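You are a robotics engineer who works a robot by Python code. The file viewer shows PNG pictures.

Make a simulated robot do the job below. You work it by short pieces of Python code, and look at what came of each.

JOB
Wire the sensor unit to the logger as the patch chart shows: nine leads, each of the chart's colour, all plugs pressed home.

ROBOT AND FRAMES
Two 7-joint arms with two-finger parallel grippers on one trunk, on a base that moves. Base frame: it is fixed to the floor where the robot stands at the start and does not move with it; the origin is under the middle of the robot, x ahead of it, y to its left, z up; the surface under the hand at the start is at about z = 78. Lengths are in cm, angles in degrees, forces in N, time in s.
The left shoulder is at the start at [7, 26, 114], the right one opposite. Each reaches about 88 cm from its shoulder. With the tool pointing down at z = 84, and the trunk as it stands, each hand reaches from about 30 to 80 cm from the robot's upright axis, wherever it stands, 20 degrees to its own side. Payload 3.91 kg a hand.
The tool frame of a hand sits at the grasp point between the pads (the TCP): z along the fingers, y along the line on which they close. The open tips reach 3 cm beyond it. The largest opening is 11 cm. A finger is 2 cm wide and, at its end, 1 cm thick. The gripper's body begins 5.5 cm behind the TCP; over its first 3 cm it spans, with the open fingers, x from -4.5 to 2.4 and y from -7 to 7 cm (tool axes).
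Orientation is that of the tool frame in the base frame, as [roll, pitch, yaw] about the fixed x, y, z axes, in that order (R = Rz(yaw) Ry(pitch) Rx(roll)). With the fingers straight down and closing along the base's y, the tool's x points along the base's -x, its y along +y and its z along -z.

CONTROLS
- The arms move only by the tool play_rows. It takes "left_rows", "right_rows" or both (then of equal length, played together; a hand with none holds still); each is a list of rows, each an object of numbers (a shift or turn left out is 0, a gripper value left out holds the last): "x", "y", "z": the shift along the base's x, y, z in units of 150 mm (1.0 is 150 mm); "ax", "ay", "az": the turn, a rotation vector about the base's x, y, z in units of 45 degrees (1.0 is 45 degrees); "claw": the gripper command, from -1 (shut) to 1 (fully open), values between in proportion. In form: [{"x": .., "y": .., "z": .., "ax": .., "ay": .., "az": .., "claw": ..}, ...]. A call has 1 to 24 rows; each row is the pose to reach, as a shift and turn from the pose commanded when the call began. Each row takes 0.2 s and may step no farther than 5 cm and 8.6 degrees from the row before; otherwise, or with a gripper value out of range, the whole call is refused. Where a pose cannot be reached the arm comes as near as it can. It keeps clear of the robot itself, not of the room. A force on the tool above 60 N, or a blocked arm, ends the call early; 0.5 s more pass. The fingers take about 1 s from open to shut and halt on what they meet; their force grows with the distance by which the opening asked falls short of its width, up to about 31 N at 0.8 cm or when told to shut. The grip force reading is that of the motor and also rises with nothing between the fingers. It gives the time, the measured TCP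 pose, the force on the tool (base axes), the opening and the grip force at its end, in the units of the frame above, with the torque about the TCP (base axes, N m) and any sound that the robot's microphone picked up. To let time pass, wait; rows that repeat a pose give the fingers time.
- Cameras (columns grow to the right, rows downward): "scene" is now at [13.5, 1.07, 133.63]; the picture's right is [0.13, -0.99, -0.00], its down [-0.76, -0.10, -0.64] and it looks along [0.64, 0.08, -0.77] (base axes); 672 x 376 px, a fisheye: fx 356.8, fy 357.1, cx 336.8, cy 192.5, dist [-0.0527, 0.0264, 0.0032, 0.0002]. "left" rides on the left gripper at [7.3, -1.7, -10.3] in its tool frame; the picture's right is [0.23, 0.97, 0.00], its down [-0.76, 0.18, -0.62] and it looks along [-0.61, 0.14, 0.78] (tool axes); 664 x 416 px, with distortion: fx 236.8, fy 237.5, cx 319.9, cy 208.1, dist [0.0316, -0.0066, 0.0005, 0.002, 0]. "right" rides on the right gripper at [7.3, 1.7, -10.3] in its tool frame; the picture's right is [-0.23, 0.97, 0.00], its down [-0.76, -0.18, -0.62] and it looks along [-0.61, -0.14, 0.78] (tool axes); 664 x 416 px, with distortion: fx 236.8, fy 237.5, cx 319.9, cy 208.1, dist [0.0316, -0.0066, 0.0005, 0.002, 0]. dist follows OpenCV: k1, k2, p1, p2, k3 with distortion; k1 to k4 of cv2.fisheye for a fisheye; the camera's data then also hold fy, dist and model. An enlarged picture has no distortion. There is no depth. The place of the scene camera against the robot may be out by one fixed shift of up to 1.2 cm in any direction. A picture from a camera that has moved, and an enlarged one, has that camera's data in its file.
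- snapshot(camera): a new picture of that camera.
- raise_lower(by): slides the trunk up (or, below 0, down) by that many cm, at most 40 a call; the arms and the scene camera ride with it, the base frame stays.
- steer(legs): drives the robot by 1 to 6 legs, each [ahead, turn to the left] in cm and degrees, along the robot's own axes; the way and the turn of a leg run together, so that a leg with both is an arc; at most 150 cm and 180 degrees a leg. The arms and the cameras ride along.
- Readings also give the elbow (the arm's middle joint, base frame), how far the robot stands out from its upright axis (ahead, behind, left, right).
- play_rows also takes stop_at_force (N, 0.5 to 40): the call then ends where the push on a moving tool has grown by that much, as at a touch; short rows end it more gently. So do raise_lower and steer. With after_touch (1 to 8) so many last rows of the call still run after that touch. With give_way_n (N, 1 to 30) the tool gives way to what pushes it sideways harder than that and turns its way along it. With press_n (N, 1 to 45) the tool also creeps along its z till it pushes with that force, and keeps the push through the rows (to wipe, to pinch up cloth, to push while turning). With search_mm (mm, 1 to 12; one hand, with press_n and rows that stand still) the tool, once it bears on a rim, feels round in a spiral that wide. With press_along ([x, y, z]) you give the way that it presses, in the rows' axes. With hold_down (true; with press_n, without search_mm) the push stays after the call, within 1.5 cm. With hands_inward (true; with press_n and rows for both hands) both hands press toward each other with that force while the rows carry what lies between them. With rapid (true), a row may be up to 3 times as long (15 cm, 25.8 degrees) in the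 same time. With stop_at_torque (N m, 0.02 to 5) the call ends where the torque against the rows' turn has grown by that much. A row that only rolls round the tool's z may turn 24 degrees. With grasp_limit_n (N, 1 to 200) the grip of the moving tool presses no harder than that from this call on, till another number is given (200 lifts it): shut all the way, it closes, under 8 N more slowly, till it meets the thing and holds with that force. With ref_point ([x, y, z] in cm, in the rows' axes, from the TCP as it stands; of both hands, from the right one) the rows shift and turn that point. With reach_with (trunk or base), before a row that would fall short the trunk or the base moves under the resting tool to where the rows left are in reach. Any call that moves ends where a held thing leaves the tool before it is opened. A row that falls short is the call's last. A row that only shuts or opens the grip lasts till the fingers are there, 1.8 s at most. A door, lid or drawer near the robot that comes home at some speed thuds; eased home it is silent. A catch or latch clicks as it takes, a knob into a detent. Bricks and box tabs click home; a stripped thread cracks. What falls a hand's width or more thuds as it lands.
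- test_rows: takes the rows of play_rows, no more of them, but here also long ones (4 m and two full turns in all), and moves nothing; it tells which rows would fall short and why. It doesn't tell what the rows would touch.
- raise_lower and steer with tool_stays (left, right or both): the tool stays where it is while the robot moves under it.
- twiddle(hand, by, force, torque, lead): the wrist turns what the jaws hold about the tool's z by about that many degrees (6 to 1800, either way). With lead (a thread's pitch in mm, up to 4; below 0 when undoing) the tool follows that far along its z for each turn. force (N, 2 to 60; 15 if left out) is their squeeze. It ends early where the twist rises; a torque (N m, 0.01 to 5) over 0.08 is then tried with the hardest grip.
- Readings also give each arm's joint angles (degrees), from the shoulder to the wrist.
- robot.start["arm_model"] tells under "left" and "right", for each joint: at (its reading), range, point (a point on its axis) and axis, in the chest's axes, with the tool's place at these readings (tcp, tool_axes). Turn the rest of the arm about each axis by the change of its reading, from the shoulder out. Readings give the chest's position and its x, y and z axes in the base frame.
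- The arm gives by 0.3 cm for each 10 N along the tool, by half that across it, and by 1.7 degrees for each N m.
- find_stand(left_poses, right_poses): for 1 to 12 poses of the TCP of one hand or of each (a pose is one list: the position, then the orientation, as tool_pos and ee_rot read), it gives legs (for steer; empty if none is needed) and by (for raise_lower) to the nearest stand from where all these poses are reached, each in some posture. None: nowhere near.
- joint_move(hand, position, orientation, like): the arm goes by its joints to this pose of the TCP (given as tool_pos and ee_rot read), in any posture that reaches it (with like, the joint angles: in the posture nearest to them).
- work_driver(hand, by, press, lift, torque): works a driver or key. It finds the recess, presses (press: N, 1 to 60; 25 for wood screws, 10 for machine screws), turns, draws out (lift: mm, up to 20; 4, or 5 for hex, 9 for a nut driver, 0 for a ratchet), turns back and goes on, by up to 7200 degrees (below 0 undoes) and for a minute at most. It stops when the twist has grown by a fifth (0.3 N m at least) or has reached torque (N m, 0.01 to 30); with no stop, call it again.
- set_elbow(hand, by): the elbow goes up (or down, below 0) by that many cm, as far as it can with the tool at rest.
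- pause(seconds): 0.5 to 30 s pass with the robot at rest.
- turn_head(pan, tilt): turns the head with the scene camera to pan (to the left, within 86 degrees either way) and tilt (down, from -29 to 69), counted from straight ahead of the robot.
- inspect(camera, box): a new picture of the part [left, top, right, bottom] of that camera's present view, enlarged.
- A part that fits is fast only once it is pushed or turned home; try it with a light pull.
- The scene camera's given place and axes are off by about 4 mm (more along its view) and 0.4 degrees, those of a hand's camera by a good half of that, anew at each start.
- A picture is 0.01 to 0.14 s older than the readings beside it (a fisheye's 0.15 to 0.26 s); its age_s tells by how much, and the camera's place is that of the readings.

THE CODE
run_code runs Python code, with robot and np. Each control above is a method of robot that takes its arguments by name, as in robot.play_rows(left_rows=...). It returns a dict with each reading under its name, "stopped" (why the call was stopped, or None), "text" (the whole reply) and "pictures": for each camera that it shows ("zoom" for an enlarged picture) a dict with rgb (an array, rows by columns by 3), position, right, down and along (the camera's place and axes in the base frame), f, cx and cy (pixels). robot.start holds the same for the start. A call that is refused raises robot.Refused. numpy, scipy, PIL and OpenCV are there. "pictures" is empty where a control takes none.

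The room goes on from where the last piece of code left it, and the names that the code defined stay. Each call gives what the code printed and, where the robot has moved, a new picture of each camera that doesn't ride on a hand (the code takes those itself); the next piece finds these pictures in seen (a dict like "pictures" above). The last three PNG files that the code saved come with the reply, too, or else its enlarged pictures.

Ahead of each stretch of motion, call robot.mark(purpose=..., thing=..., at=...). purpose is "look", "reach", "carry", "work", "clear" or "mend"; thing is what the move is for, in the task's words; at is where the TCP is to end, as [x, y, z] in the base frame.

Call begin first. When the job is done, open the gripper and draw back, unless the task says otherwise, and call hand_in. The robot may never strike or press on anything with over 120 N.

Request:
begin()

```text
The code runs in /workdir/runs/start0.
clock: 0.0
left_tool_pos: [55.21, 9.87, 113.05]
left_ee_rot: [-180.0, -0.1, 180.0]
left_contact_force: [-0.3, -0.1, 0.6]
left_ft_torque: [-0.02, 0.0, 0.01]
left_opening: 11.02
left_finger_force: 0.1
left_joint angles: [130.2, 5.1, -113.5, 75.3, -83.6, 43.3, 154.1]
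left_elbow: [36.86, 26.46, 137.56]
right_tool_pos: [52.42, -37.7, 109.38]
right_ee_rot: [-179.9, 0.1, -179.9]
right_contact_force: [0.5, -0.2, 0.3]
right_ft_torque: [-0.01, 0.0, 0.02]
right_opening: 10.99
right_finger_force: 0.0
right_joint angles: [136.2, 38.4, -127.8, 92.1, -83.6, 34.2, 133.6]
right_elbow: [30.06, -47.5, 135.29]
trunk travel left (down, up): [-65.0, 29.0]
robot x, y, heading: [0.02, 0.23, 0.1]
stands out: [60.6, 28.4, 34.2, 56.0]
chest position: [-0.0, 0.14, 113.93]
chest axes: [[1.0, 0.0, -0.0002], [0.0, 1.0, 0.0001], [0.0002, -0.0001, 1.0]]
head pan, tilt: [7.3, 50.0]
at 0 s; pictures: scene
```

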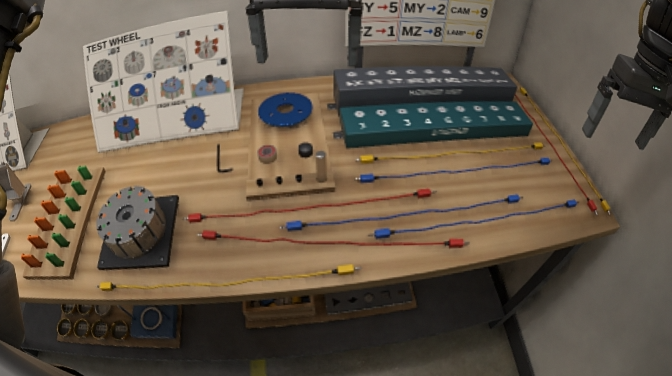

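```python
import numpy as np, cv2, json
from PIL import Image
print(robot.start.keys())
for k,v in robot.start.items():
    if k not in ('pictures','text'): print(k, v)
def save(p,name,scale=1):
    im=Image.fromarray(p['rgb'].astype(np.uint8))
    if scale!=1: im=im.resize((int(im.width*scale),int(im.height*scale)),Image.LANCZOS)
    im.save(name)
S0=robot.snapshot(camera='scene')['pictures']['scene']
print({k:v for k,v in S0.items() if k!='rgb'})
L0=robot.snapshot(camera='left')['pictures']['left']
R0=robot.snapshot(camera='right')['pictures']['right']
save(S0,'s.png',2);save(L0,'l.png',2);save(R0,'r.png',2)
```

```text
dict_keys(['stopped', 'text', 'clock', 'left_tool_pos', 'left_ee_rot', 'left_contact_force', 'left_ft_torque', 'left_opening', 'left_finger_force', 'left_joint angles', 'left_elbow', 'right_tool_pos', 'right_ee_rot', 'right_contact_force', 'right_ft_torque', 'right_opening', 'right_finger_force', 'right_joint angles', 'right_elbow', 'trunk travel left (down, up)', 'robot x, y, heading', 'stands out', 'chest position', 'chest axes', 'head pan, tilt', 'pictures', 'arm_model'])
stopped None
clock 0.0
left_tool_pos [55.21, 9.87, 113.05]
left_ee_rot [-180.0, -0.1, 180.0]
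left_contact_force [-0.3, -0.1, 0.6]
left_ft_torque [-0.02, 0.0, 0.01]
left_opening 11.02
left_finger_force 0.1
left_joint angles [130.2, 5.1, -113.5, 75.3, -83.6, 43.3, 154.1]
left_elbow [36.86, 26.46, 137.56]
right_tool_pos [52.42, -37.7, 109.38]
right_ee_rot [-179.9, 0.1, -179.9]
right_contact_force [0.5, -0.2, 0.3]
right_ft_torque [-0.01, 0.0, 0.02]
right_opening 10.99
right_finger_force 0.0
right_joint angles [136.2, 38.4, -127.8, 92.1, -83.6, 34.2, 133.6]
right_elbow [30.06, -47.5, 135.29]
trunk travel left (down, up) [-65.0, 29.0]
robot x, y, heading [0.02, 0.23, 0.1]
stands out [60.6, 28.4, 34.2, 56.0]
chest position [-0.0, 0.14, 113.93]
chest axes [[1.0, 0.0, -0.0002], [0.0, 1.0, 0.0001], [0.0002, -0.0001, 1.0]]
head pan, tilt [7.3, 50.0]
arm_model {'left': {'at': [130.16, 5.1, -113.53, 75.26, -83.65, 43.32, 154.06], 'range': [[-66.0, 170.0], [-23.0, 147.0], [-147.0, 147.0], [2.0, 144.0], [-84.0, 84.0], [-115.0, 115.0], [-172.0, 172.0]], 'point': [[6.98, 18.79, 0.01], [6.98, 26.03, 0.01], [15.62, 27.04, 7.3], [36.77, 26.57, 23.53], [50.47, 7.58, 23.79], [55.25, 9.91, 18.15], [55.25, 9.91, 12.65]], 'axis': [[0.0, -1.0, 0.0001], [-0.645, 0.0001, 0.7641], [-0.7611, -0.089, -0.6425], [0.5643, 0.3975, -0.7236], [-0.6547, -0.3184, -0.6855], [-0.4374, 0.8993, 0.0], [0.0007, 0.0003, 1.0]], 'slides': [False, False, False, False, False, False, False], 'tcp': [55.24, 9.9, -0.85], 'tool_axes': [[-1.0, 0.0, 0.0007], [0.0, 1.0, -0.0003], [-0.0007, -0.0003, -1.0]]}, 'right': {'at': [136.16, 38.45, -127.84, 92.11, -83.65, 34.19, 133.65], 'range': [[-66.0, 170.0], [-23.0, 147.0], [-147.0, 147.0], [2.0, 144.0], [-84.0, 84.0], [-115.0, 115.0], [-172.0, 172.0]], 'point': [[6.98, -18.76, 0.01], [6.98, -26.0, 0.01], [13.13, -33.06, 6.43], [29.93, -47.61, 21.18], [49.38, -34.59, 20.8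], [52.39, -37.74, 14.39], [52.39, -37.74, 8.89]], 'axis': [[0.0, -1.0, 0.0001], [0.7215, -0.0001, -0.6925], [0.5423, -0.6217, 0.5651], [-0.3056, 0.4805, 0.822], [0.5707, -0.5986, 0.5621], [0.7237, 0.6902, 0.0002], [0.0003, -0.0001, -1.0]], 'slides': [False, False, False, False, False, False, False], 'tcp': [52.4, -37.74, -4.61], 'tool_axes': [[-1.0, 0.0001, -0.0003], [0.0001, 1.0, -0.0001], [0.0003, -0.0001, -1.0]]}}
{'position': array([ 13.5 ,   1.07, 133.63]), 'right': array([ 1.274e-01, -9.919e-01, -2.000e-04]), 'down': array([-0.7602, -0.0975, -0.6423]), 'along': array([ 0.6371,  0.0819, -0.7664]), 'f': 356.8, 'cx': 336.8, 'cy': 192.5, 'fy': 357.1, 'dist': array([-0.0527,  0.0264,  0.0032,  0.0002]), 'model': 'fisheye', 'age_s': 0.201}
at 0 s; pictures: s.png, l.png, r.png
```

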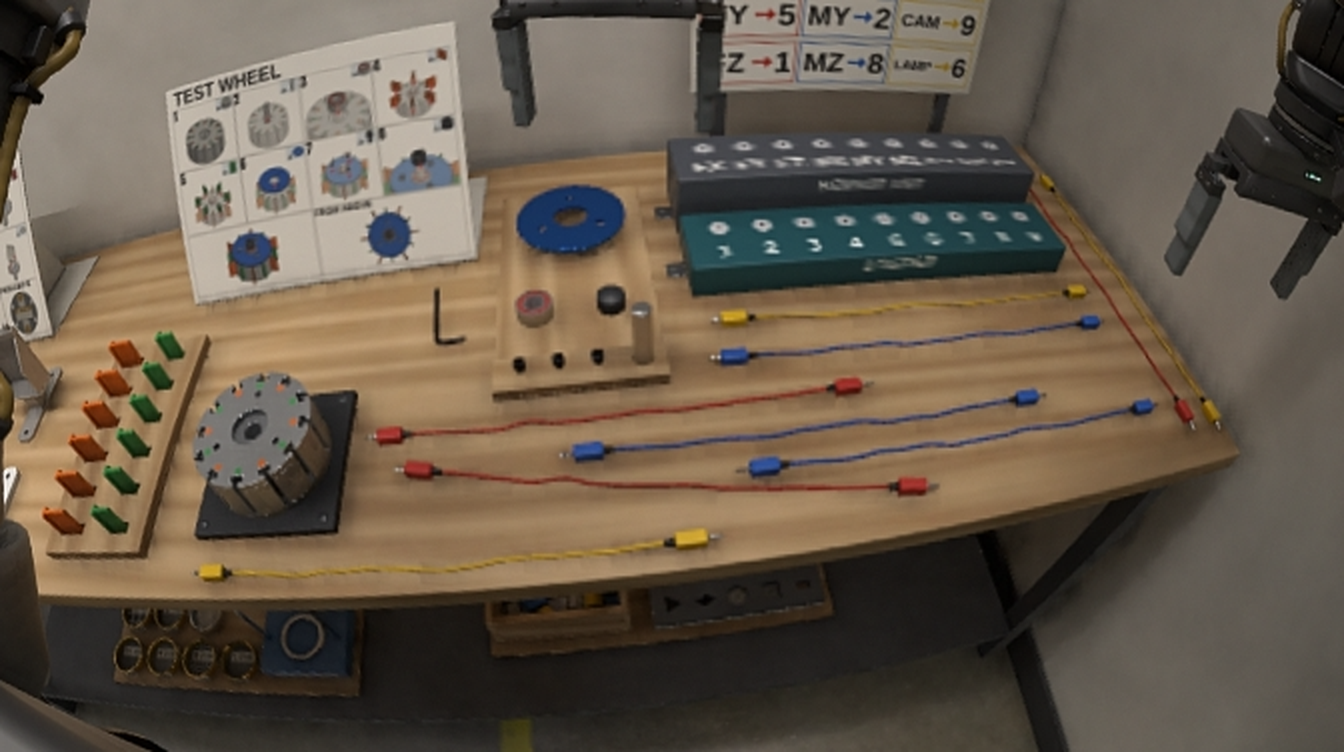

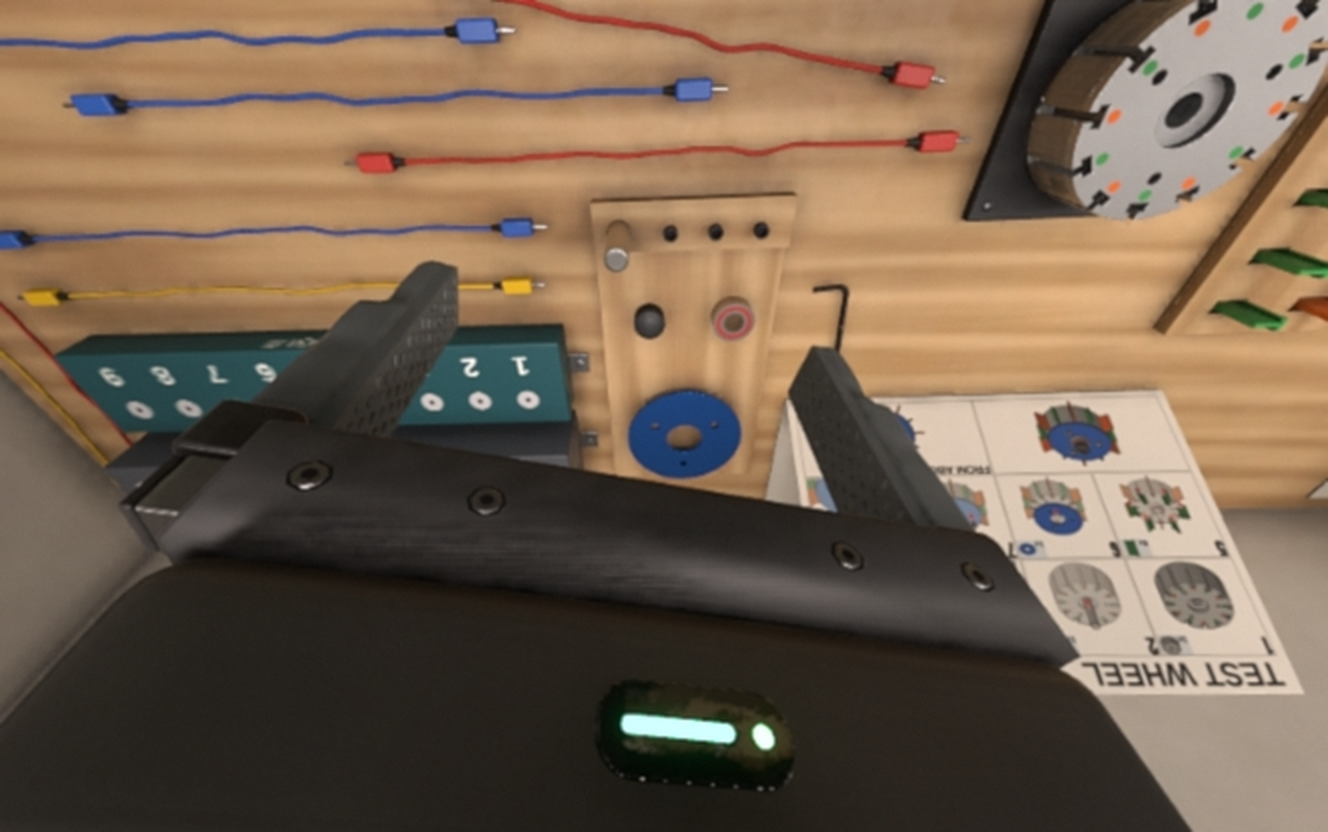

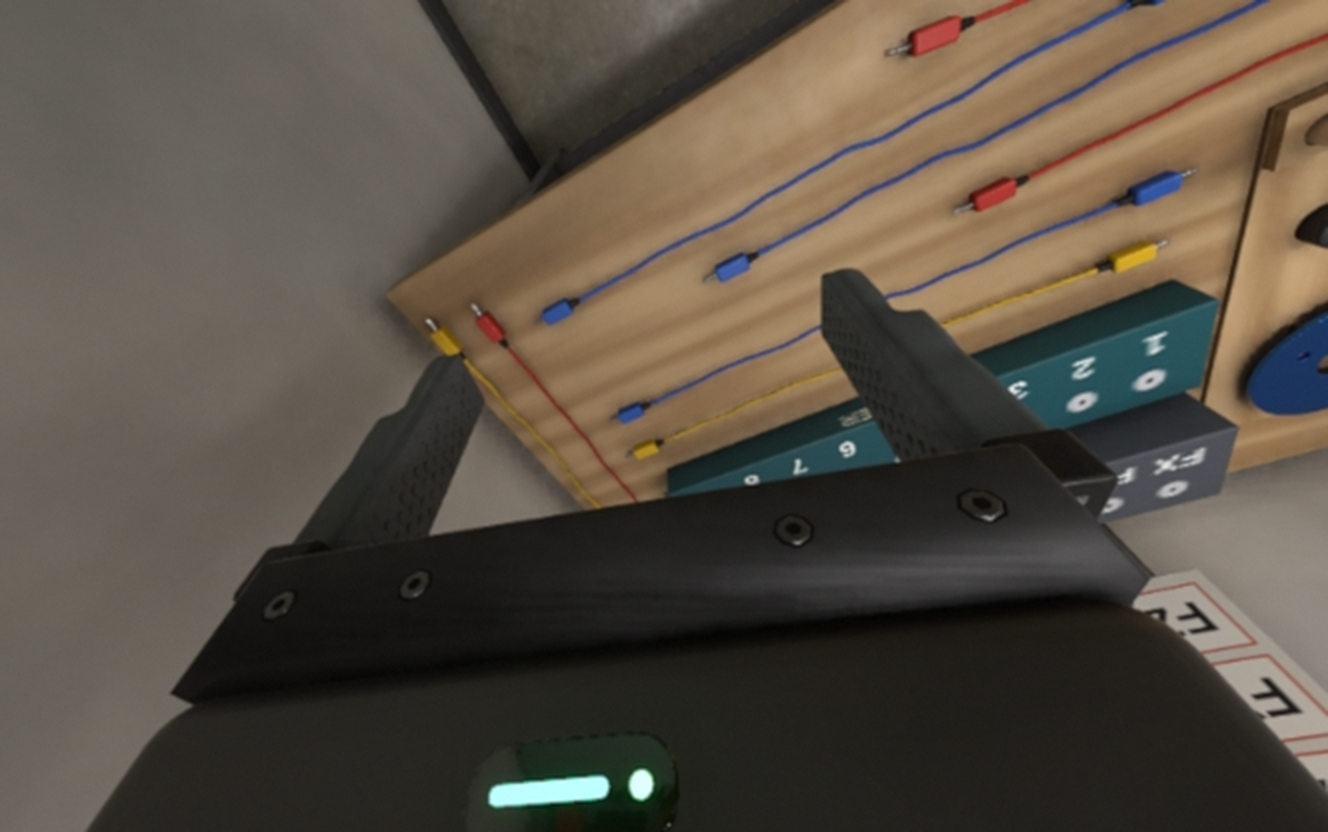

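```python
z=robot.inspect(camera='scene',box=[320,55,545,155])['pictures']['zoom']; save(z,'z0.png'); Z0=z
print(z['rgb'].shape,{k:v for k,v in z.items() if k!='rgb'})
robot.mark(purpose='look',thing='patch chart',at=[55.2,9.9,113.0])
r=robot.turn_head(pan=-12,tilt=36)
print(r['text'])
S1=robot.snapshot(camera='scene')['pictures']['scene']
save(S1,'s.png',2)
```

```text
(672, 672, 3) {'position': array([ 13.5 ,   1.07, 133.63]), 'right': array([ 1.274e-01, -9.919e-01, -2.000e-04]), 'down': array([-0.7602, -0.0975, -0.6423]), 'along': array([ 0.6371,  0.0819, -0.7664]), 'f': 870.9, 'cx': 43.5, 'cy': 589.2, 'age_s': 0.201}
clock: 1.2
left_tool_pos: [55.21, 9.87, 113.05]
left_ee_rot: [-180.0, -0.1, 180.0]
left_contact_force: [0.3, 1.1, -0.8]
left_ft_torque: [0.01, 0.02, 0.02]
left_opening: 11.02
left_finger_force: 0.0
left_joint angles: [130.2, 5.1, -113.5, 75.3, -83.6, 43.3, 154.1]
left_elbow: [36.86, 26.46, 137.56]
right_tool_pos: [52.42, -37.7, 109.38]
right_ee_rot: [-179.9, 0.1, -179.9]
right_contact_force: [0.3, -0.1, 1.3]
right_ft_torque: [0.02, -0.03, -0.02]
right_opening: 10.99
right_finger_force: 0.0
right_joint angles: [136.2, 38.4, -127.8, 92.1, -83.6, 34.2, 133.6]
right_elbow: [30.06, -47.5, 135.29]
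trunk travel left (down, up): [-65.0, 29.0]
robot x, y, heading: [0.02, 0.23, 0.1]
stands out: [60.6, 28.4, 34.2, 56.0]
chest position: [-0.0, 0.14, 113.93]
chest axes: [[1.0, 0.0, -0.0002], [0.0, 1.0, 0.0001], [0.0002, -0.0001, 1.0]]
head pan, tilt: [-11.9, 36.1]
at 1 s; pictures: scene, z0.png, s.png
```

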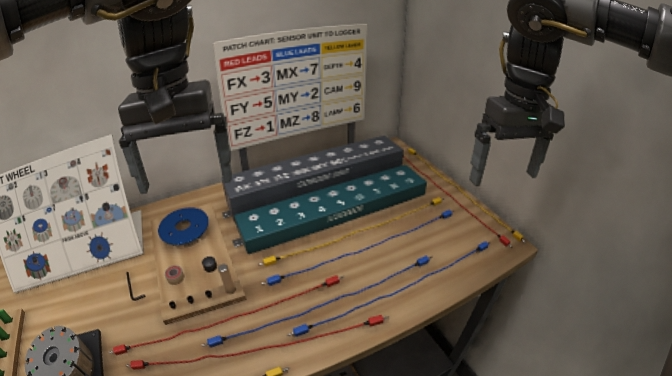

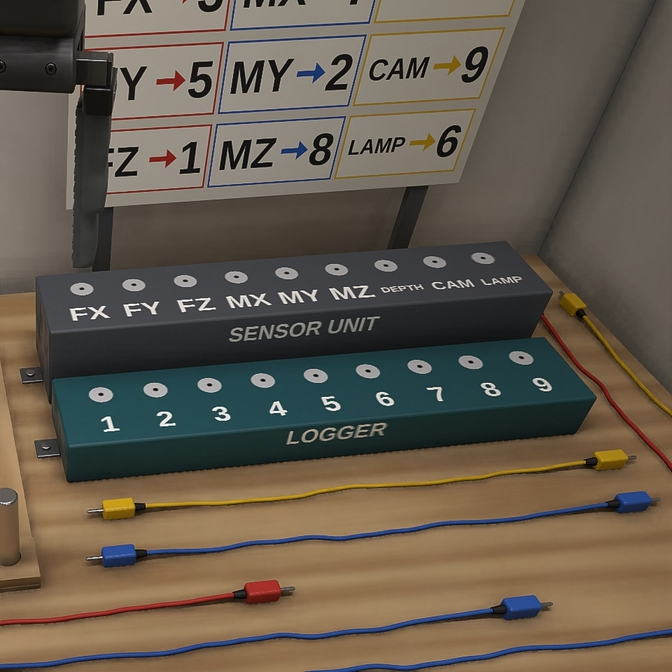

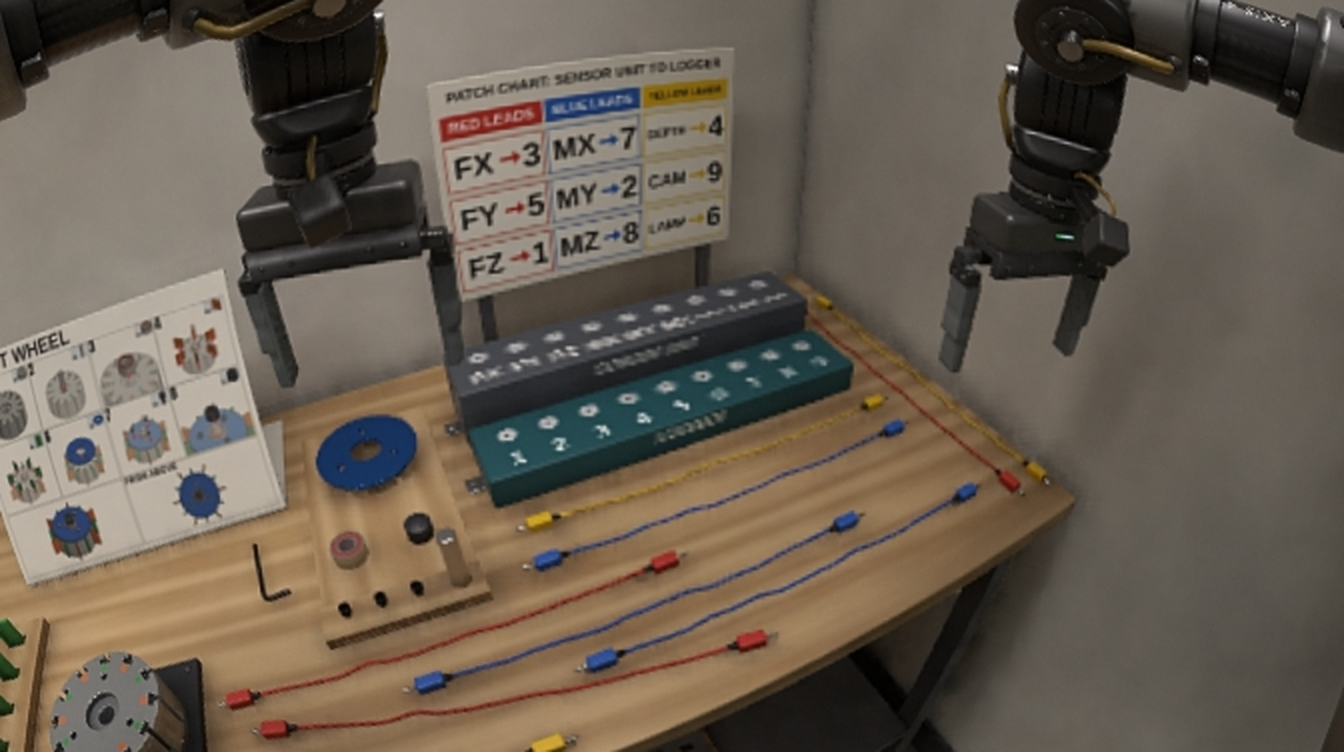

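```python
def zoom(cam,box,name=None):
    z=robot.inspect(camera=cam,box=[int(b) for b in box])['pictures']['zoom']
    if name: save(z,name)
    return z
z=zoom('scene',[210,15,380,160],'z0.png')
Z1a=zoom('scene',[215,150,330,265],'z1.png')
Z1b=zoom('scene',[320,115,435,230],'z2.png')
print({k:v for k,v in S1.items() if k!='rgb'})
```

```text
{'position': array([ 14.63,  -2.04, 135.88]), 'right': array([-2.060e-01, -9.785e-01, -1.000e-04]), 'down': array([-0.5761,  0.1214, -0.8083]), 'along': array([ 0.791 , -0.1665, -0.5887]), 'f': 356.8, 'cx': 336.8, 'cy': 192.5, 'fy': 357.1, 'dist': array([-0.0527,  0.0264,  0.0032,  0.0002]), 'model': 'fisheye', 'age_s': 0.188}
at 1 s; pictures: z0.png, z1.png, z2.png
```

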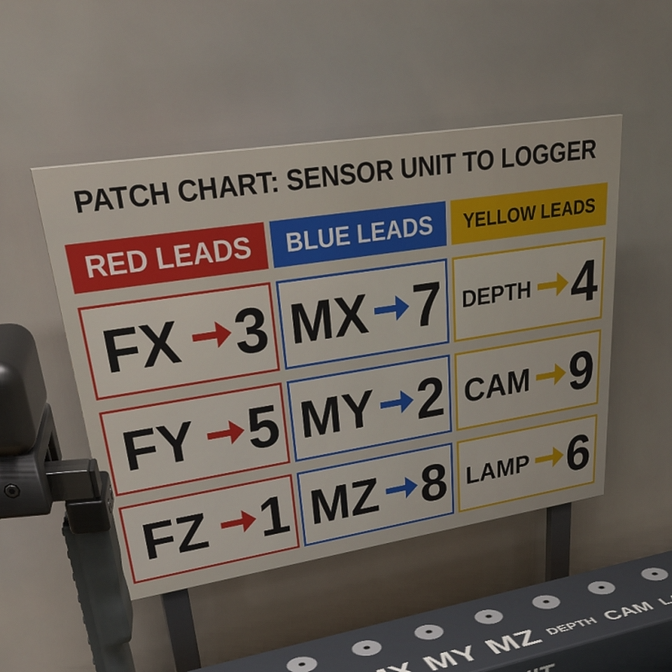

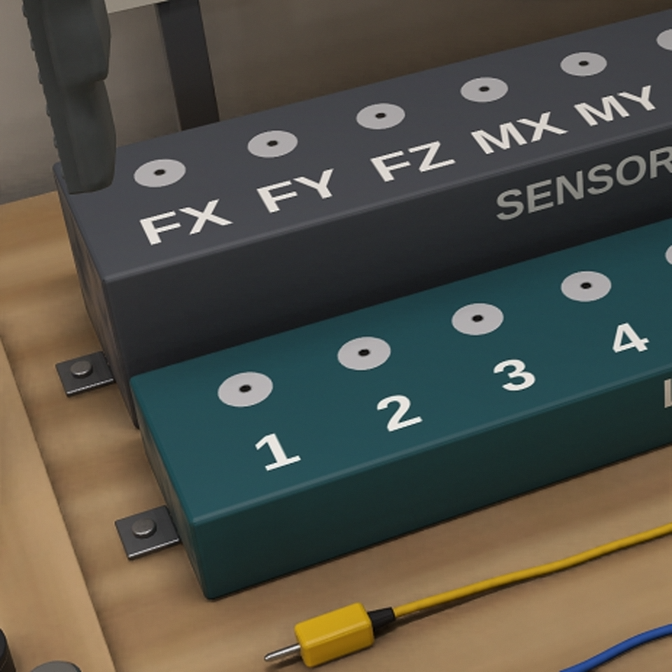

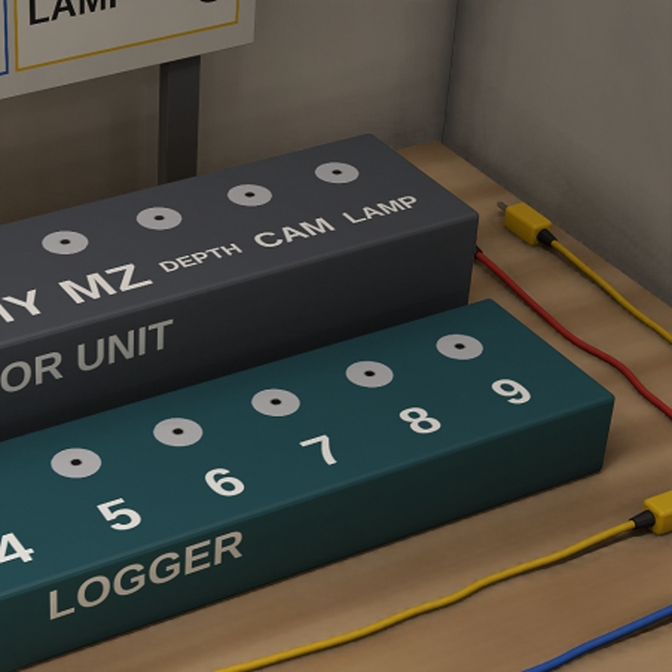

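```python
from scipy.spatial.transform import Rotation as Rot
from scipy.optimize import least_squares
def ray(p,u,v):
    x=(u-p['cx'])/p['f']; y=(v-p['cy'])/p.get('fy',p['f'])
    if 'dist' in p and p.get('dist') is not None:
        K=np.array([[p['f'],0,p['cx']],[0,p['fy'],p['cy']],[0,0,1]])
        pt=np.array([[[u,v]]],float)
        if p.get('model')=='fisheye': x,y=cv2.fisheye.undistortPoints(pt,K,np.array(p['dist'],float))[0,0]
        else: x,y=cv2.undistortPoints(pt,K,np.array(p['dist'],float))[0,0]
    d=np.array(p['right'])*x+np.array(p['down'])*y+np.array(p['along'])
    return np.array(p['position'],float),d/np.linalg.norm(d)
def proj(p,X):
    X=np.atleast_2d(X)-np.array(p['position'])
    c=np.stack([X@np.array(p['right']),X@np.array(p['down']),X@np.array(p['along'])],1)
    K=np.array([[p['f'],0,p['cx']],[0,p.get('fy',p['f']),p['cy']],[0,0,1]])
    if 'dist' in p and p.get('dist') is not None:
        if p.get('model')=='fisheye': uv=cv2.fisheye.projectPoints(c[None],np.zeros(3),np.zeros(3),K,np.array(p['dist'],float))[0][0]
        else: uv=cv2.projectPoints(c,np.zeros(3),np.zeros(3),K,np.array(p['dist'],float))[0][:,0]
    else: uv=np.stack([c[:,0]/c[:,2]*K[0,0]+K[0,2],c[:,1]/c[:,2]*K[1,1]+K[1,2]],1)
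    return uv
def onz(p,u,v,z):
    o,d=ray(p,u,v); return o+d*(z-o[2])/d[2]
def tri(obs):
    A=np.zeros((3,3));b=np.zeros(3);rs=[ray(*o) for o in obs]
    for o,d in rs:
        M=np.eye(3)-np.outer(d,d);A+=M;b+=M@o
    X=np.linalg.solve(A,b)
    return X,[float(np.linalg.norm(np.cross(X-o,d))) for o,d in rs]
print({k:v for k,v in L0.items() if k!='rgb'})
ZL1=zoom('left',[195,100,305,225],'z0.png')
ZL2=zoom('left',[0,110,130,240],'z1.png')
ZR1=zoom('right',[500,130,630,270],'z2.png')
```

```text
{'position': array([ 48.05,   8.11, 123.53]), 'right': array([-0.2277,  0.9737, -0.001 ]), 'down': array([0.7621, 0.1788, 0.6224]), 'along': array([ 0.6062,  0.141 , -0.7827]), 'f': 236.8, 'cx': 319.9, 'cy': 208.1, 'fy': 237.5, 'dist': array([ 0.0316, -0.0066,  0.0005,  0.002 ,  0.    ]), 'model': 'radial', 'age_s': 0.083}
at 1 s; pictures: z0.png, z1.png, z2.png
```

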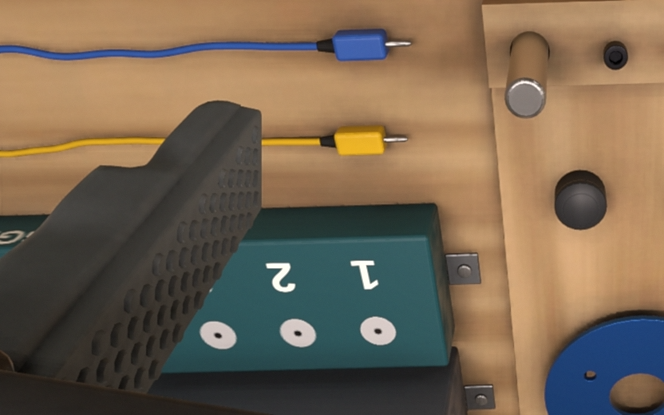

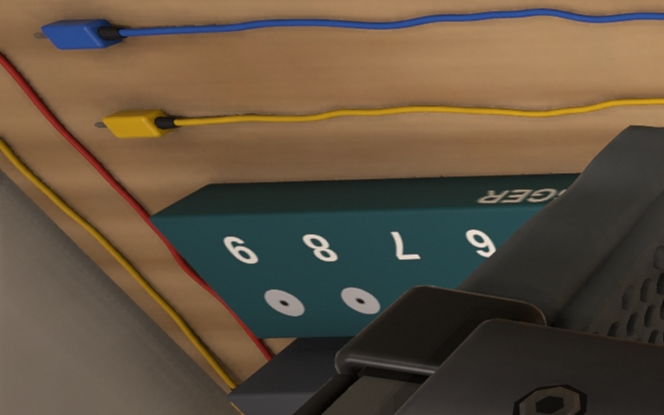

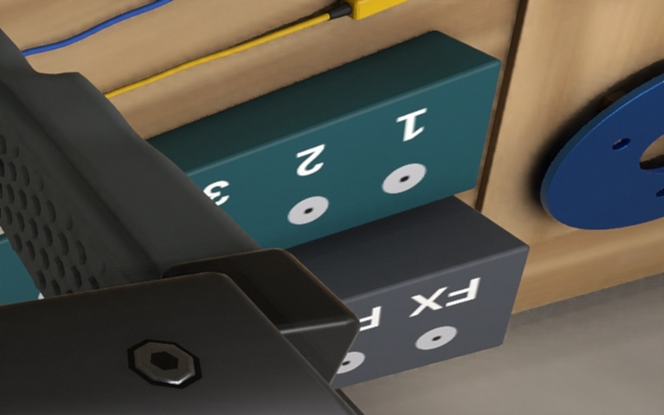

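```python
def hole(p,u,v,r=6):
    g=p['rgb'].astype(float).mean(2)
    u0,v0=int(round(u)),int(round(v))
    for it in range(2):
        w=g[v0-r:v0+r+1,u0-r:u0+r+1]
        hi=np.percentile(w,70);lo=w.min()
        m=np.clip((hi*0.75+lo*0.25-w),0,None)
        n,lab=cv2.connectedComponents((m>0).astype(np.uint8))
        # component nearest centre
        yy,xx=np.mgrid[-r:r+1,-r:r+1]
        best=min(range(1,n),key=lambda k:np.hypot(xx[lab==k].mean(),yy[lab==k].mean()))
        m=m*(lab==best)
        u,v=u0+(m*xx).sum()/m.sum(),v0+(m*yy).sum()/m.sum()
        u0,v0=int(round(u)),int(round(v))
    return u,v
obs={}
def add(n,p,u,v,r=6): obs.setdefault(n,[]).append((p,*hole(p,u,v,r)))
for n,(u,v) in zip(['FX','FY','FZ','MX','MY'],[(159,172),(272,143),(380,115),(484,89),(583,63)]): add(n,Z1a,u,v,8)
for n,(u,v) in zip('1234',[(245,388),(363,352),(477,318),(586,285)]): add(n,Z1a,u,v,8)
for n,(u,v) in zip(['MZ','DEPTH','CAM','LAMP'],[(65,241),(158,217),(249,194),(337,172)]): add(n,Z1b,u,v,7)
for n,(u,v) in zip('56789',[(76,462),(177,431),(275,402),(369,373),(459,346)]): add(n,Z1b,u,v,8)
for n,(u,v) in zip('123',[(378,330),(298,333),(218,335)]): add(n,ZL1,u,v)
for n,(u,v) in zip('98',[(284,302),(360,300)]): add(n,ZL2,u,v)
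for n,(u,v) in zip(['1','2','FX','FY'],[(404,178),(308,210),(436,338),(348,363)]): add(n,ZR1,u,v,5)
for n,(u,v) in zip('123456789',[(100,394),(155,389),(209,385),(262,380),(315,375),(367,371),(419,366),(470,362),(520,357)]): add(n,Z0,u,v,4)
for n,(u,v) in zip(['FX','FY','FZ','MX','MY','MZ','DEPTH','CAM','LAMP'],[(81,288),(133,284),(185,280),(236,277),(286,273),(336,269),(386,265),(434,262),(482,258)]): add(n,Z0,u,v,4)
for n,o in obs.items():
    X,e=tri(o); print(n,np.round(X,2),np.round(e,2))
for n in ['1','2']:
    print(n,tri([o for o in obs[n] if o[0] is ZL1 or o[0] is ZR1]))
```

```text
FX [92.27  7.33 86.22] [0.04 0.02 0.05]
FY [93.7   2.22 86.17] [0.05 0.08 0.07]
FZ [96.07 -2.92 85.64] [0.04 0.04]
MX [97.39 -8.09 85.69] [0.03 0.03]
MY [ 98.91 -13.28  85.64] [0.04 0.04]
1 [80.36  3.85 82.64] [0.3  0.6  0.19 0.41]
2 [81.69 -1.2  82.68] [0.29 0.55 0.21 0.39]
3 [81.47 -5.92 84.02] [0.1  0.35 0.26]
4 [ 85.89 -11.2   81.6 ] [0.03 0.03]
MZ [100.63 -18.53  85.46] [0.06 0.06]
DEPTH [102.25 -23.79  85.33] [0.05 0.05]
CAM [103.96 -29.1   85.18] [0.05 0.05]
LAMP [105.46 -34.35  85.15] [0.06 0.06]
5 [ 87.26 -16.37  81.61] [0.06 0.06]
6 [ 88.86 -21.59  81.47] [0.05 0.05]
7 [ 90.47 -26.84  81.34] [0.06 0.06]
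8 [ 88.52 -30.69  83.71] [0.08 0.12 0.15]
9 [ 89.92 -35.68  83.67] [0.09 0.09 0.14]
1 (array([80.05684885,  3.29168622, 83.00553515]), [0.06989115946626044, 0.06989115946628817])
2 (array([81.41600877, -1.67973399, 82.99436003]), [0.0776599218077854, 0.07765992180778211])
at 1 s; pictures: none, as the robot has not moved
```

```python
Z1c=zoom('scene',[245,240,295,290],'z0.png')
ZL3=zoom('left',[235,95,290,160],'z1.png')
ZR3=zoom('right',[545,80,605,145],'z2.png')
```

```text
at 1 s; pictures: z0.png, z1.png, z2.png
```

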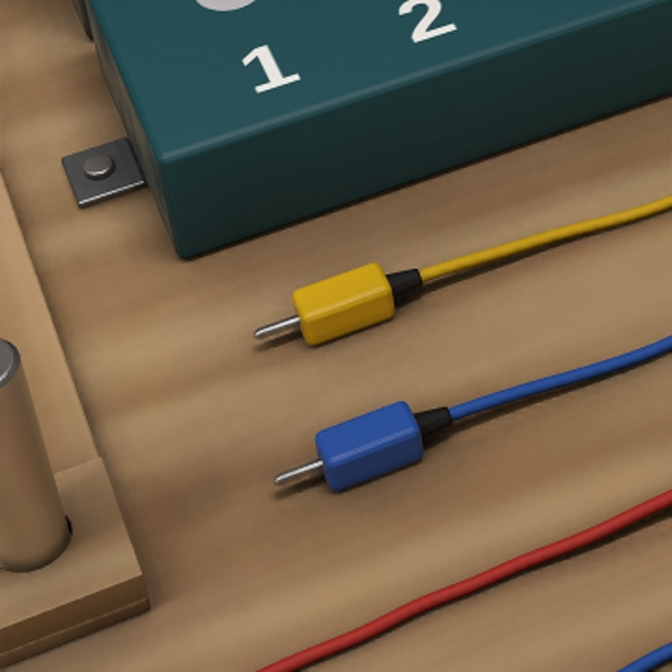

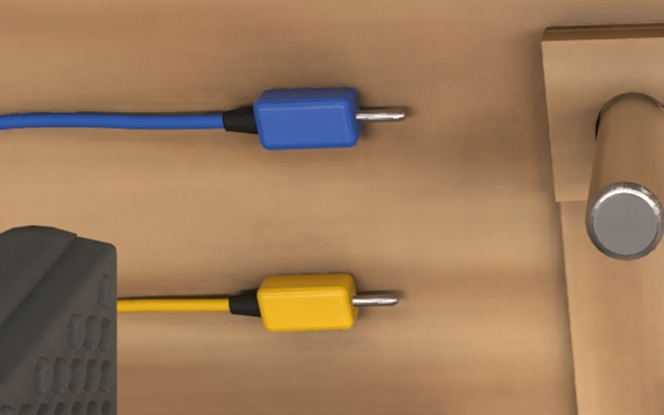

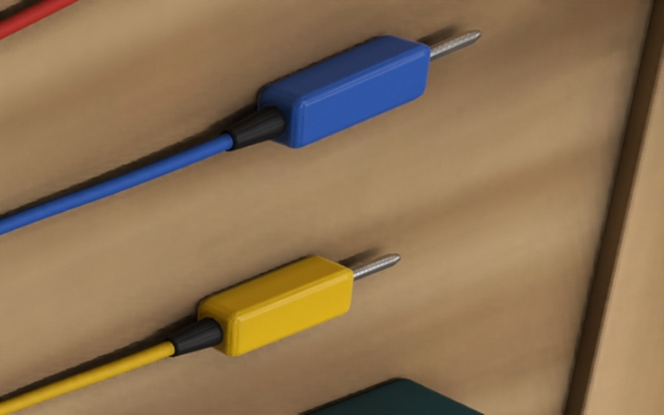

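```python
Z1d=zoom('scene',[390,120,550,280],'z0.png')
ZR4=zoom('right',[185,125,345,255],'z1.png')
ZL4=zoom('left',[320,20,490,100],'z2.png')
```

```text
at 1 s; pictures: z0.png, z1.png, z2.png
```

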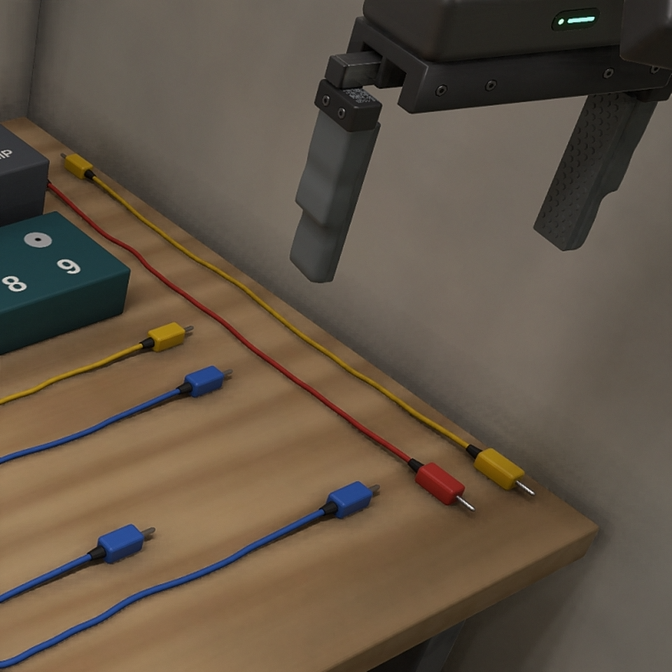

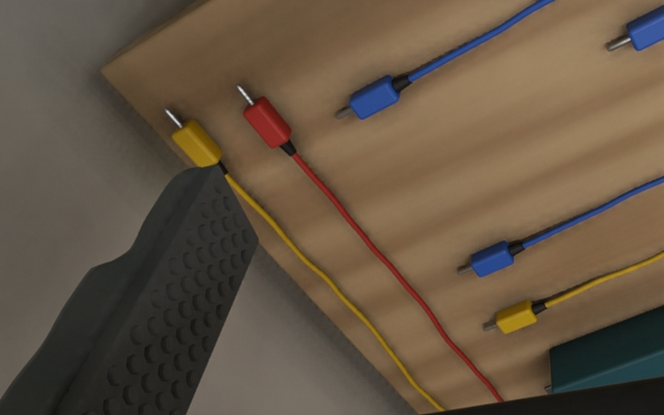

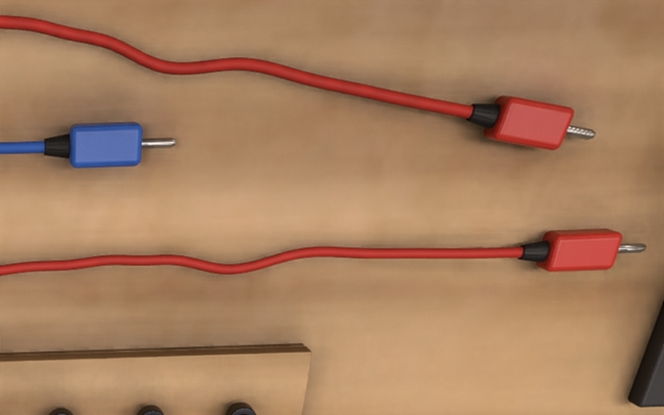

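```python
np.set_printoptions(precision=2,suppress=True,linewidth=160)
P={'b_tip':[(ZL3,406,114),(ZR3,481,34),(Z1c,275,481)],
   'b_end':[(ZL3,224,121),(ZR3,229,141),(Z1c,451,413)],
   'y_tip':[(ZL3,399,297),(ZR3,400,257),(Z1c,255,335)],
   'y_end':[(ZL3,230,305),(ZR3,172,347),(Z1c,420,275)]}
for n,o in P.items():
    X,e=tri(o[:2]);print(n,X,np.round(e,2),' scene miss',proj(Z1c,X)[0]-o[2][1:], onz(Z1c,*o[2][1:],X[2])-X)
# body in left view
zt=tri(P['b_tip'][:2])[0][2]
for n,uv in {'pinbase':(357,116),'top corner a':(357,101),'top b':(357,147),'top c':(259,103),'top d':(261,150)}.items():
    print(n,onz(ZL3,*uv,zt),onz(ZL3,*uv,zt+0.7))
for n,(a,b) in {'red near tip':((ZR4,238,85),(Z1d,474,510)),'yel near tip':((ZR4,166,109),(Z1d,534,494)),'corner':((ZR4,101,70),(Z1d,598,527)),'blue tip':((ZR4,335,116),(Z1d,379,487))}.items():
    print(n,tri([a,b]),onz(*a,zt),onz(*b,zt))
```

```text
b_tip [63.   3.  79.2] [0.06 0.06]  scene miss [ 22.91 -18.32] [-0.51  0.65  0.  ]
b_end [64.34 -1.98 79.22] [0.04 0.04]  scene miss [ 19.14 -15.2 ] [-0.45  0.59  0.  ]
y_tip [68.48  3.38 79.2 ] [0.09 0.09]  scene miss [ 22.71 -13.64] [-0.4   0.68  0.  ]
y_end [69.83 -1.58 79.25] [0.04 0.04]  scene miss [ 20.4 -12.4] [-0.38  0.65  0.  ]
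pinbase [63.31  1.67 79.2 ] [63.07  1.77 79.9 ]
top corner a [62.9   1.63 79.2 ] [62.67  1.74 79.9 ]
top b [64.17  1.75 79.2 ] [63.92  1.85 79.9 ]
top c [63.58 -1.04 79.2 ] [63.34 -0.89 79.9 ]
top d [64.88 -0.91 79.2 ] [64.62 -0.77 79.9 ]
red near tip (array([ 60.53, -55.93,  78.27]), [0.11949954165919383, 0.11949954165920013]) [ 60.27 -55.4   79.2 ] [ 59.71 -55.14  79.2 ]
yel near tip (array([ 60.99, -60.8 ,  78.29]), [0.11335251477967181, 0.11335251477966014]) [ 60.71 -60.17  79.2 ] [ 60.18 -59.96  79.2 ]
corner (array([ 58.18, -63.86,  77.32]), [0.1075081493438863, 0.10750814934387011]) [ 57.66 -62.54  79.2 ] [ 56.73 -61.98  79.2 ]
blue tip (array([ 63.78, -51.1 ,  78.21]), [0.06308402844092739, 0.06308402844093344]) [ 63.39 -50.7   79.2 ] [ 62.88 -50.29  79.2 ]
at 1 s; pictures: none, as the robot has not moved
```

```python
def shifted(p,d):
    q=dict(p);q['position']=np.array(p['position'])+np.array(d);return q
dS=np.array([0.45,-0.62,0])
S0c=shifted(S0,dS);S1c=shifted(S1,dS)
# socket rows
Lg={n:onz(shifted(obs[n][0][0],dS),*obs[n][0][1:],83.0) for n in '123456789'}
for n in Lg: print(n,Lg[n])
a=Lg['9']-Lg['1'];print(np.linalg.norm(a)/8,np.degrees(np.arctan2(a[0],-a[1])))
for n in ['FX','FY']:
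    o=obs[n]; print(n,tri([(shifted(o[0][0],dS),*o[0][1:]),o[1]]))
SN=['FX','FY','FZ','MX','MY','MZ','DEPTH','CAM','LAMP']
for n in SN: print(n,onz(shifted(obs[n][0][0],dS),*obs[n][0][1:],86.5))
TH=np.radians(15.5)
def ortho(p,z,TH=TH,ur=(25,115),vr=(-95,45),s=9):
    us=np.arange(ur[1],ur[0],-1/s);vs=np.arange(vr[1],vr[0],-1/s)
    U,V=np.meshgrid(us,vs,indexing='ij')
    X=np.stack([U*np.cos(TH)-V*np.sin(TH),U*np.sin(TH)+V*np.cos(TH),U*0+z],-1).reshape(-1,3)
    uv=proj(p,X).reshape(*U.shape,2).astype(np.float32)
    im=cv2.remap(p['rgb'].astype(np.uint8),uv[...,0],uv[...,1],cv2.INTER_CUBIC)
    for u in range(int(np.ceil(ur[0]/10))*10,ur[1],10):
        y=int((ur[1]-u)*s);cv2.line(im,(0,y),(im.shape[1],y),(255,255,255),1);cv2.putText(im,str(u),(2,y-2),0,0.5,(0,255,0),1)
    for v in range(int(np.ceil(vr[0]/10))*10,vr[1],10):
        x=int((vr[1]-v)*s);cv2.line(im,(x,0),(x,im.shape[0]),(255,255,255),1);cv2.putText(im,str(v),(x+2,14),0,0.5,(0,255,0),1)
    return im
Image.fromarray(ortho(S0c,79.0)).save('o0.png');Image.fromarray(ortho(S1c,79.0)).save('o1.png')
```

```text
1 [80.34  3.49 83.  ]
2 [81.72 -1.54 83.  ]
3 [83.09 -6.57 83.  ]
4 [ 84.46 -11.59  83.  ]
5 [ 85.79 -16.65  83.  ]
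6 [ 87.16 -21.69  83.  ]
7 [ 88.54 -26.73  83.  ]
8 [ 89.91 -31.77  83.  ]
9 [ 91.29 -36.81  83.  ]
5.220122376904727 15.208266737388422
FX (array([91.42,  6.51, 86.93]), [0.10315553927700578, 0.10315553927699163])
FY (array([92.79,  1.48, 86.89]), [0.14468919304623024, 0.1446891930462168])
FX [92.28  6.61 86.5 ]
FY [93.67  1.53 86.5 ]
FZ [95.07 -3.55 86.5 ]
MX [96.46 -8.64 86.5 ]
MY [ 97.86 -13.72  86.5 ]
MZ [ 99.22 -18.84  86.5 ]
DEPTH [100.6  -23.93  86.5 ]
CAM [102.   -29.03  86.5 ]
LAMP [103.4  -34.12  86.5 ]
at 1 s; pictures: o0.png, o1.png
```

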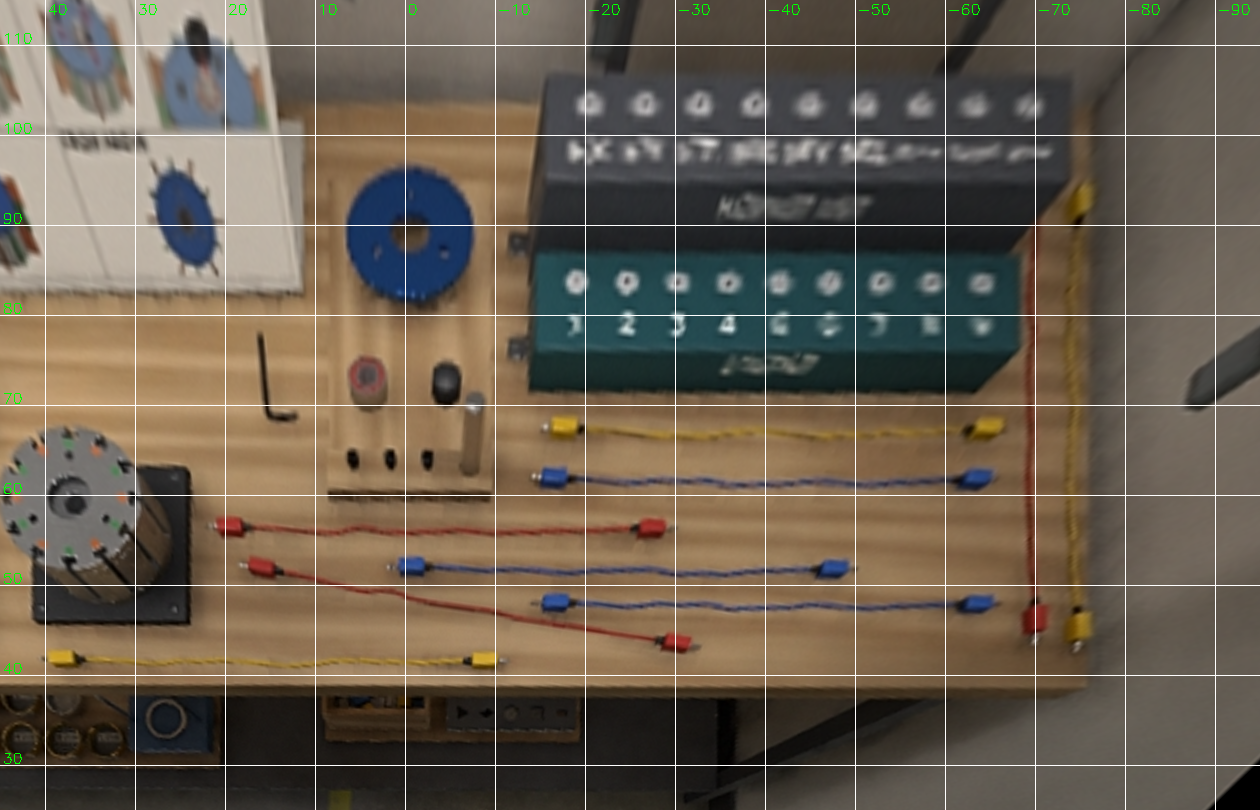

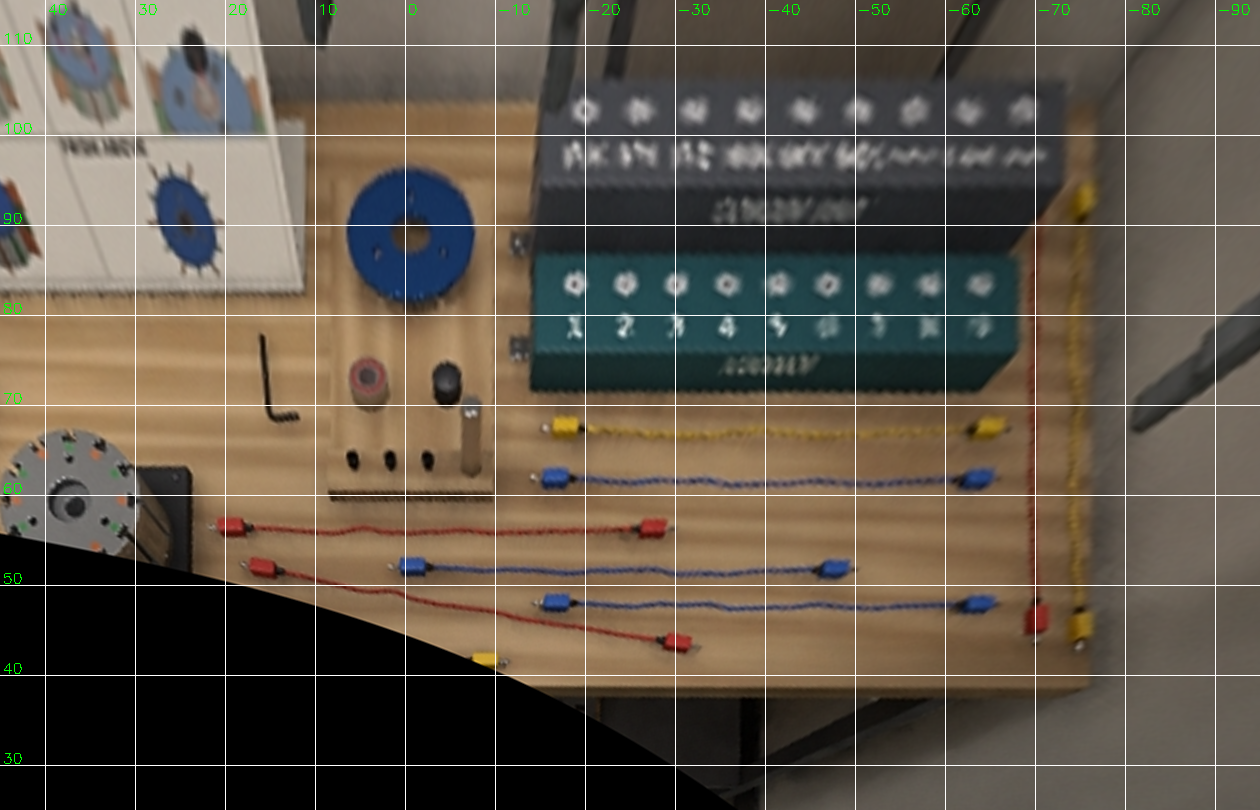

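```python
TH=np.radians(15.25)
RT=Rot.from_euler('z',TH).as_matrix()
def T(X): return np.asarray(X)@RT      # base -> bench (u,v,z)
def B(X): return np.asarray(X)@RT.T    # bench -> base
for uv in [(1020/2,700/2),(1035/2,750/2),(1000/2,640/2)]: print('skirt floor edge scene',T(onz(S0c,*uv,0)))
for uv in [(1055/2,700/2),(1075/2,750/2)]: print('skirt top scene',T(onz(S0c,*uv,8)),T(onz(S0c,*uv,10)))
for uv in [(442/2,2),(538/2,155/2)]: print('skirt floor edge right',T(onz(R0,*uv,0)))
for uv in [(420/2,2),(528/2,175/2)]: print('skirt top right',T(onz(R0,*uv,8)))
# wall corner azimuth
for p,uv in [(S1c,(812/2,10/2)),(S1c,(800/2,240/2)),(S0c,(1030/2,140/2)),(S0c,(1085/2,10/2))]:
    o,d=ray(p,*uv);o=T(o);d=T(d)
    print('corner',[ (o+d*(U-o[0])/d[0]) for U in (104,106,110)])
print('chart corner',tri([(S1c,460/2,300/2),(S0c,692/2,92/2)]))
X,e=tri([(S1c,428/2,85/2),(R0,1197/2,571/2)]);print(T(X),e)
X,e=tri([(S1c,460/2,300/2),(R0,1197/2,571/2)]);print(T(X),e)
z=zoom('scene',[420,250,560,376],'z0.png');Zw=z
z=zoom('right',[560,260,664,380],'z1.png');Zch=z
z=zoom('scene',[90,70,260,240],'z2.png');Zg=z
```

```text
skirt floor edge scene [ 32.04 -76.93   0.  ]
skirt floor edge scene [ 20.58 -76.95   0.  ]
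skirt floor edge scene [ 46.18 -76.72   0.  ]
skirt top scene [ 28.55 -80.17   8.  ] [ 28.31 -78.95  10.  ]
skirt top scene [ 17.19 -81.19   8.  ] [ 17.13 -79.94  10.  ]
skirt floor edge right [ 12.95 -77.74   0.  ]
skirt floor edge right [ 41.78 -76.64   0.  ]
skirt top right [ 12.55 -79.08   8.  ]
skirt top right [ 43.31 -78.75   8.  ]
corner [array([104.  , -76.77, 125.71]), array([106.  , -78.33, 125.49]), array([110.  , -81.44, 125.04])]
corner [array([104.  , -77.5 ,  85.12]), array([106.  , -79.08,  83.99]), array([110.  , -82.22,  81.74])]
corner [array([104.  , -77.76,  80.08]), array([106.  , -79.41,  78.89]), array([110.  , -82.71,  76.52])]
corner [array([104.  , -81.35, 105.9 ]), array([106.  , -83.08, 105.28]), array([110.  , -86.53, 104.06])]
chart corner (array([110.32,  10.06,  85.7 ]), [0.02611516365686677, 0.026115163656853763])
[ 81.45 -21.24 111.51] [13.283703354120824, 13.283703354120858]
[ 98.46 -17.89  91.06] [0.1955388256718492, 0.19553882567188427]
at 1 s; pictures: z0.png, z1.png, z2.png
```

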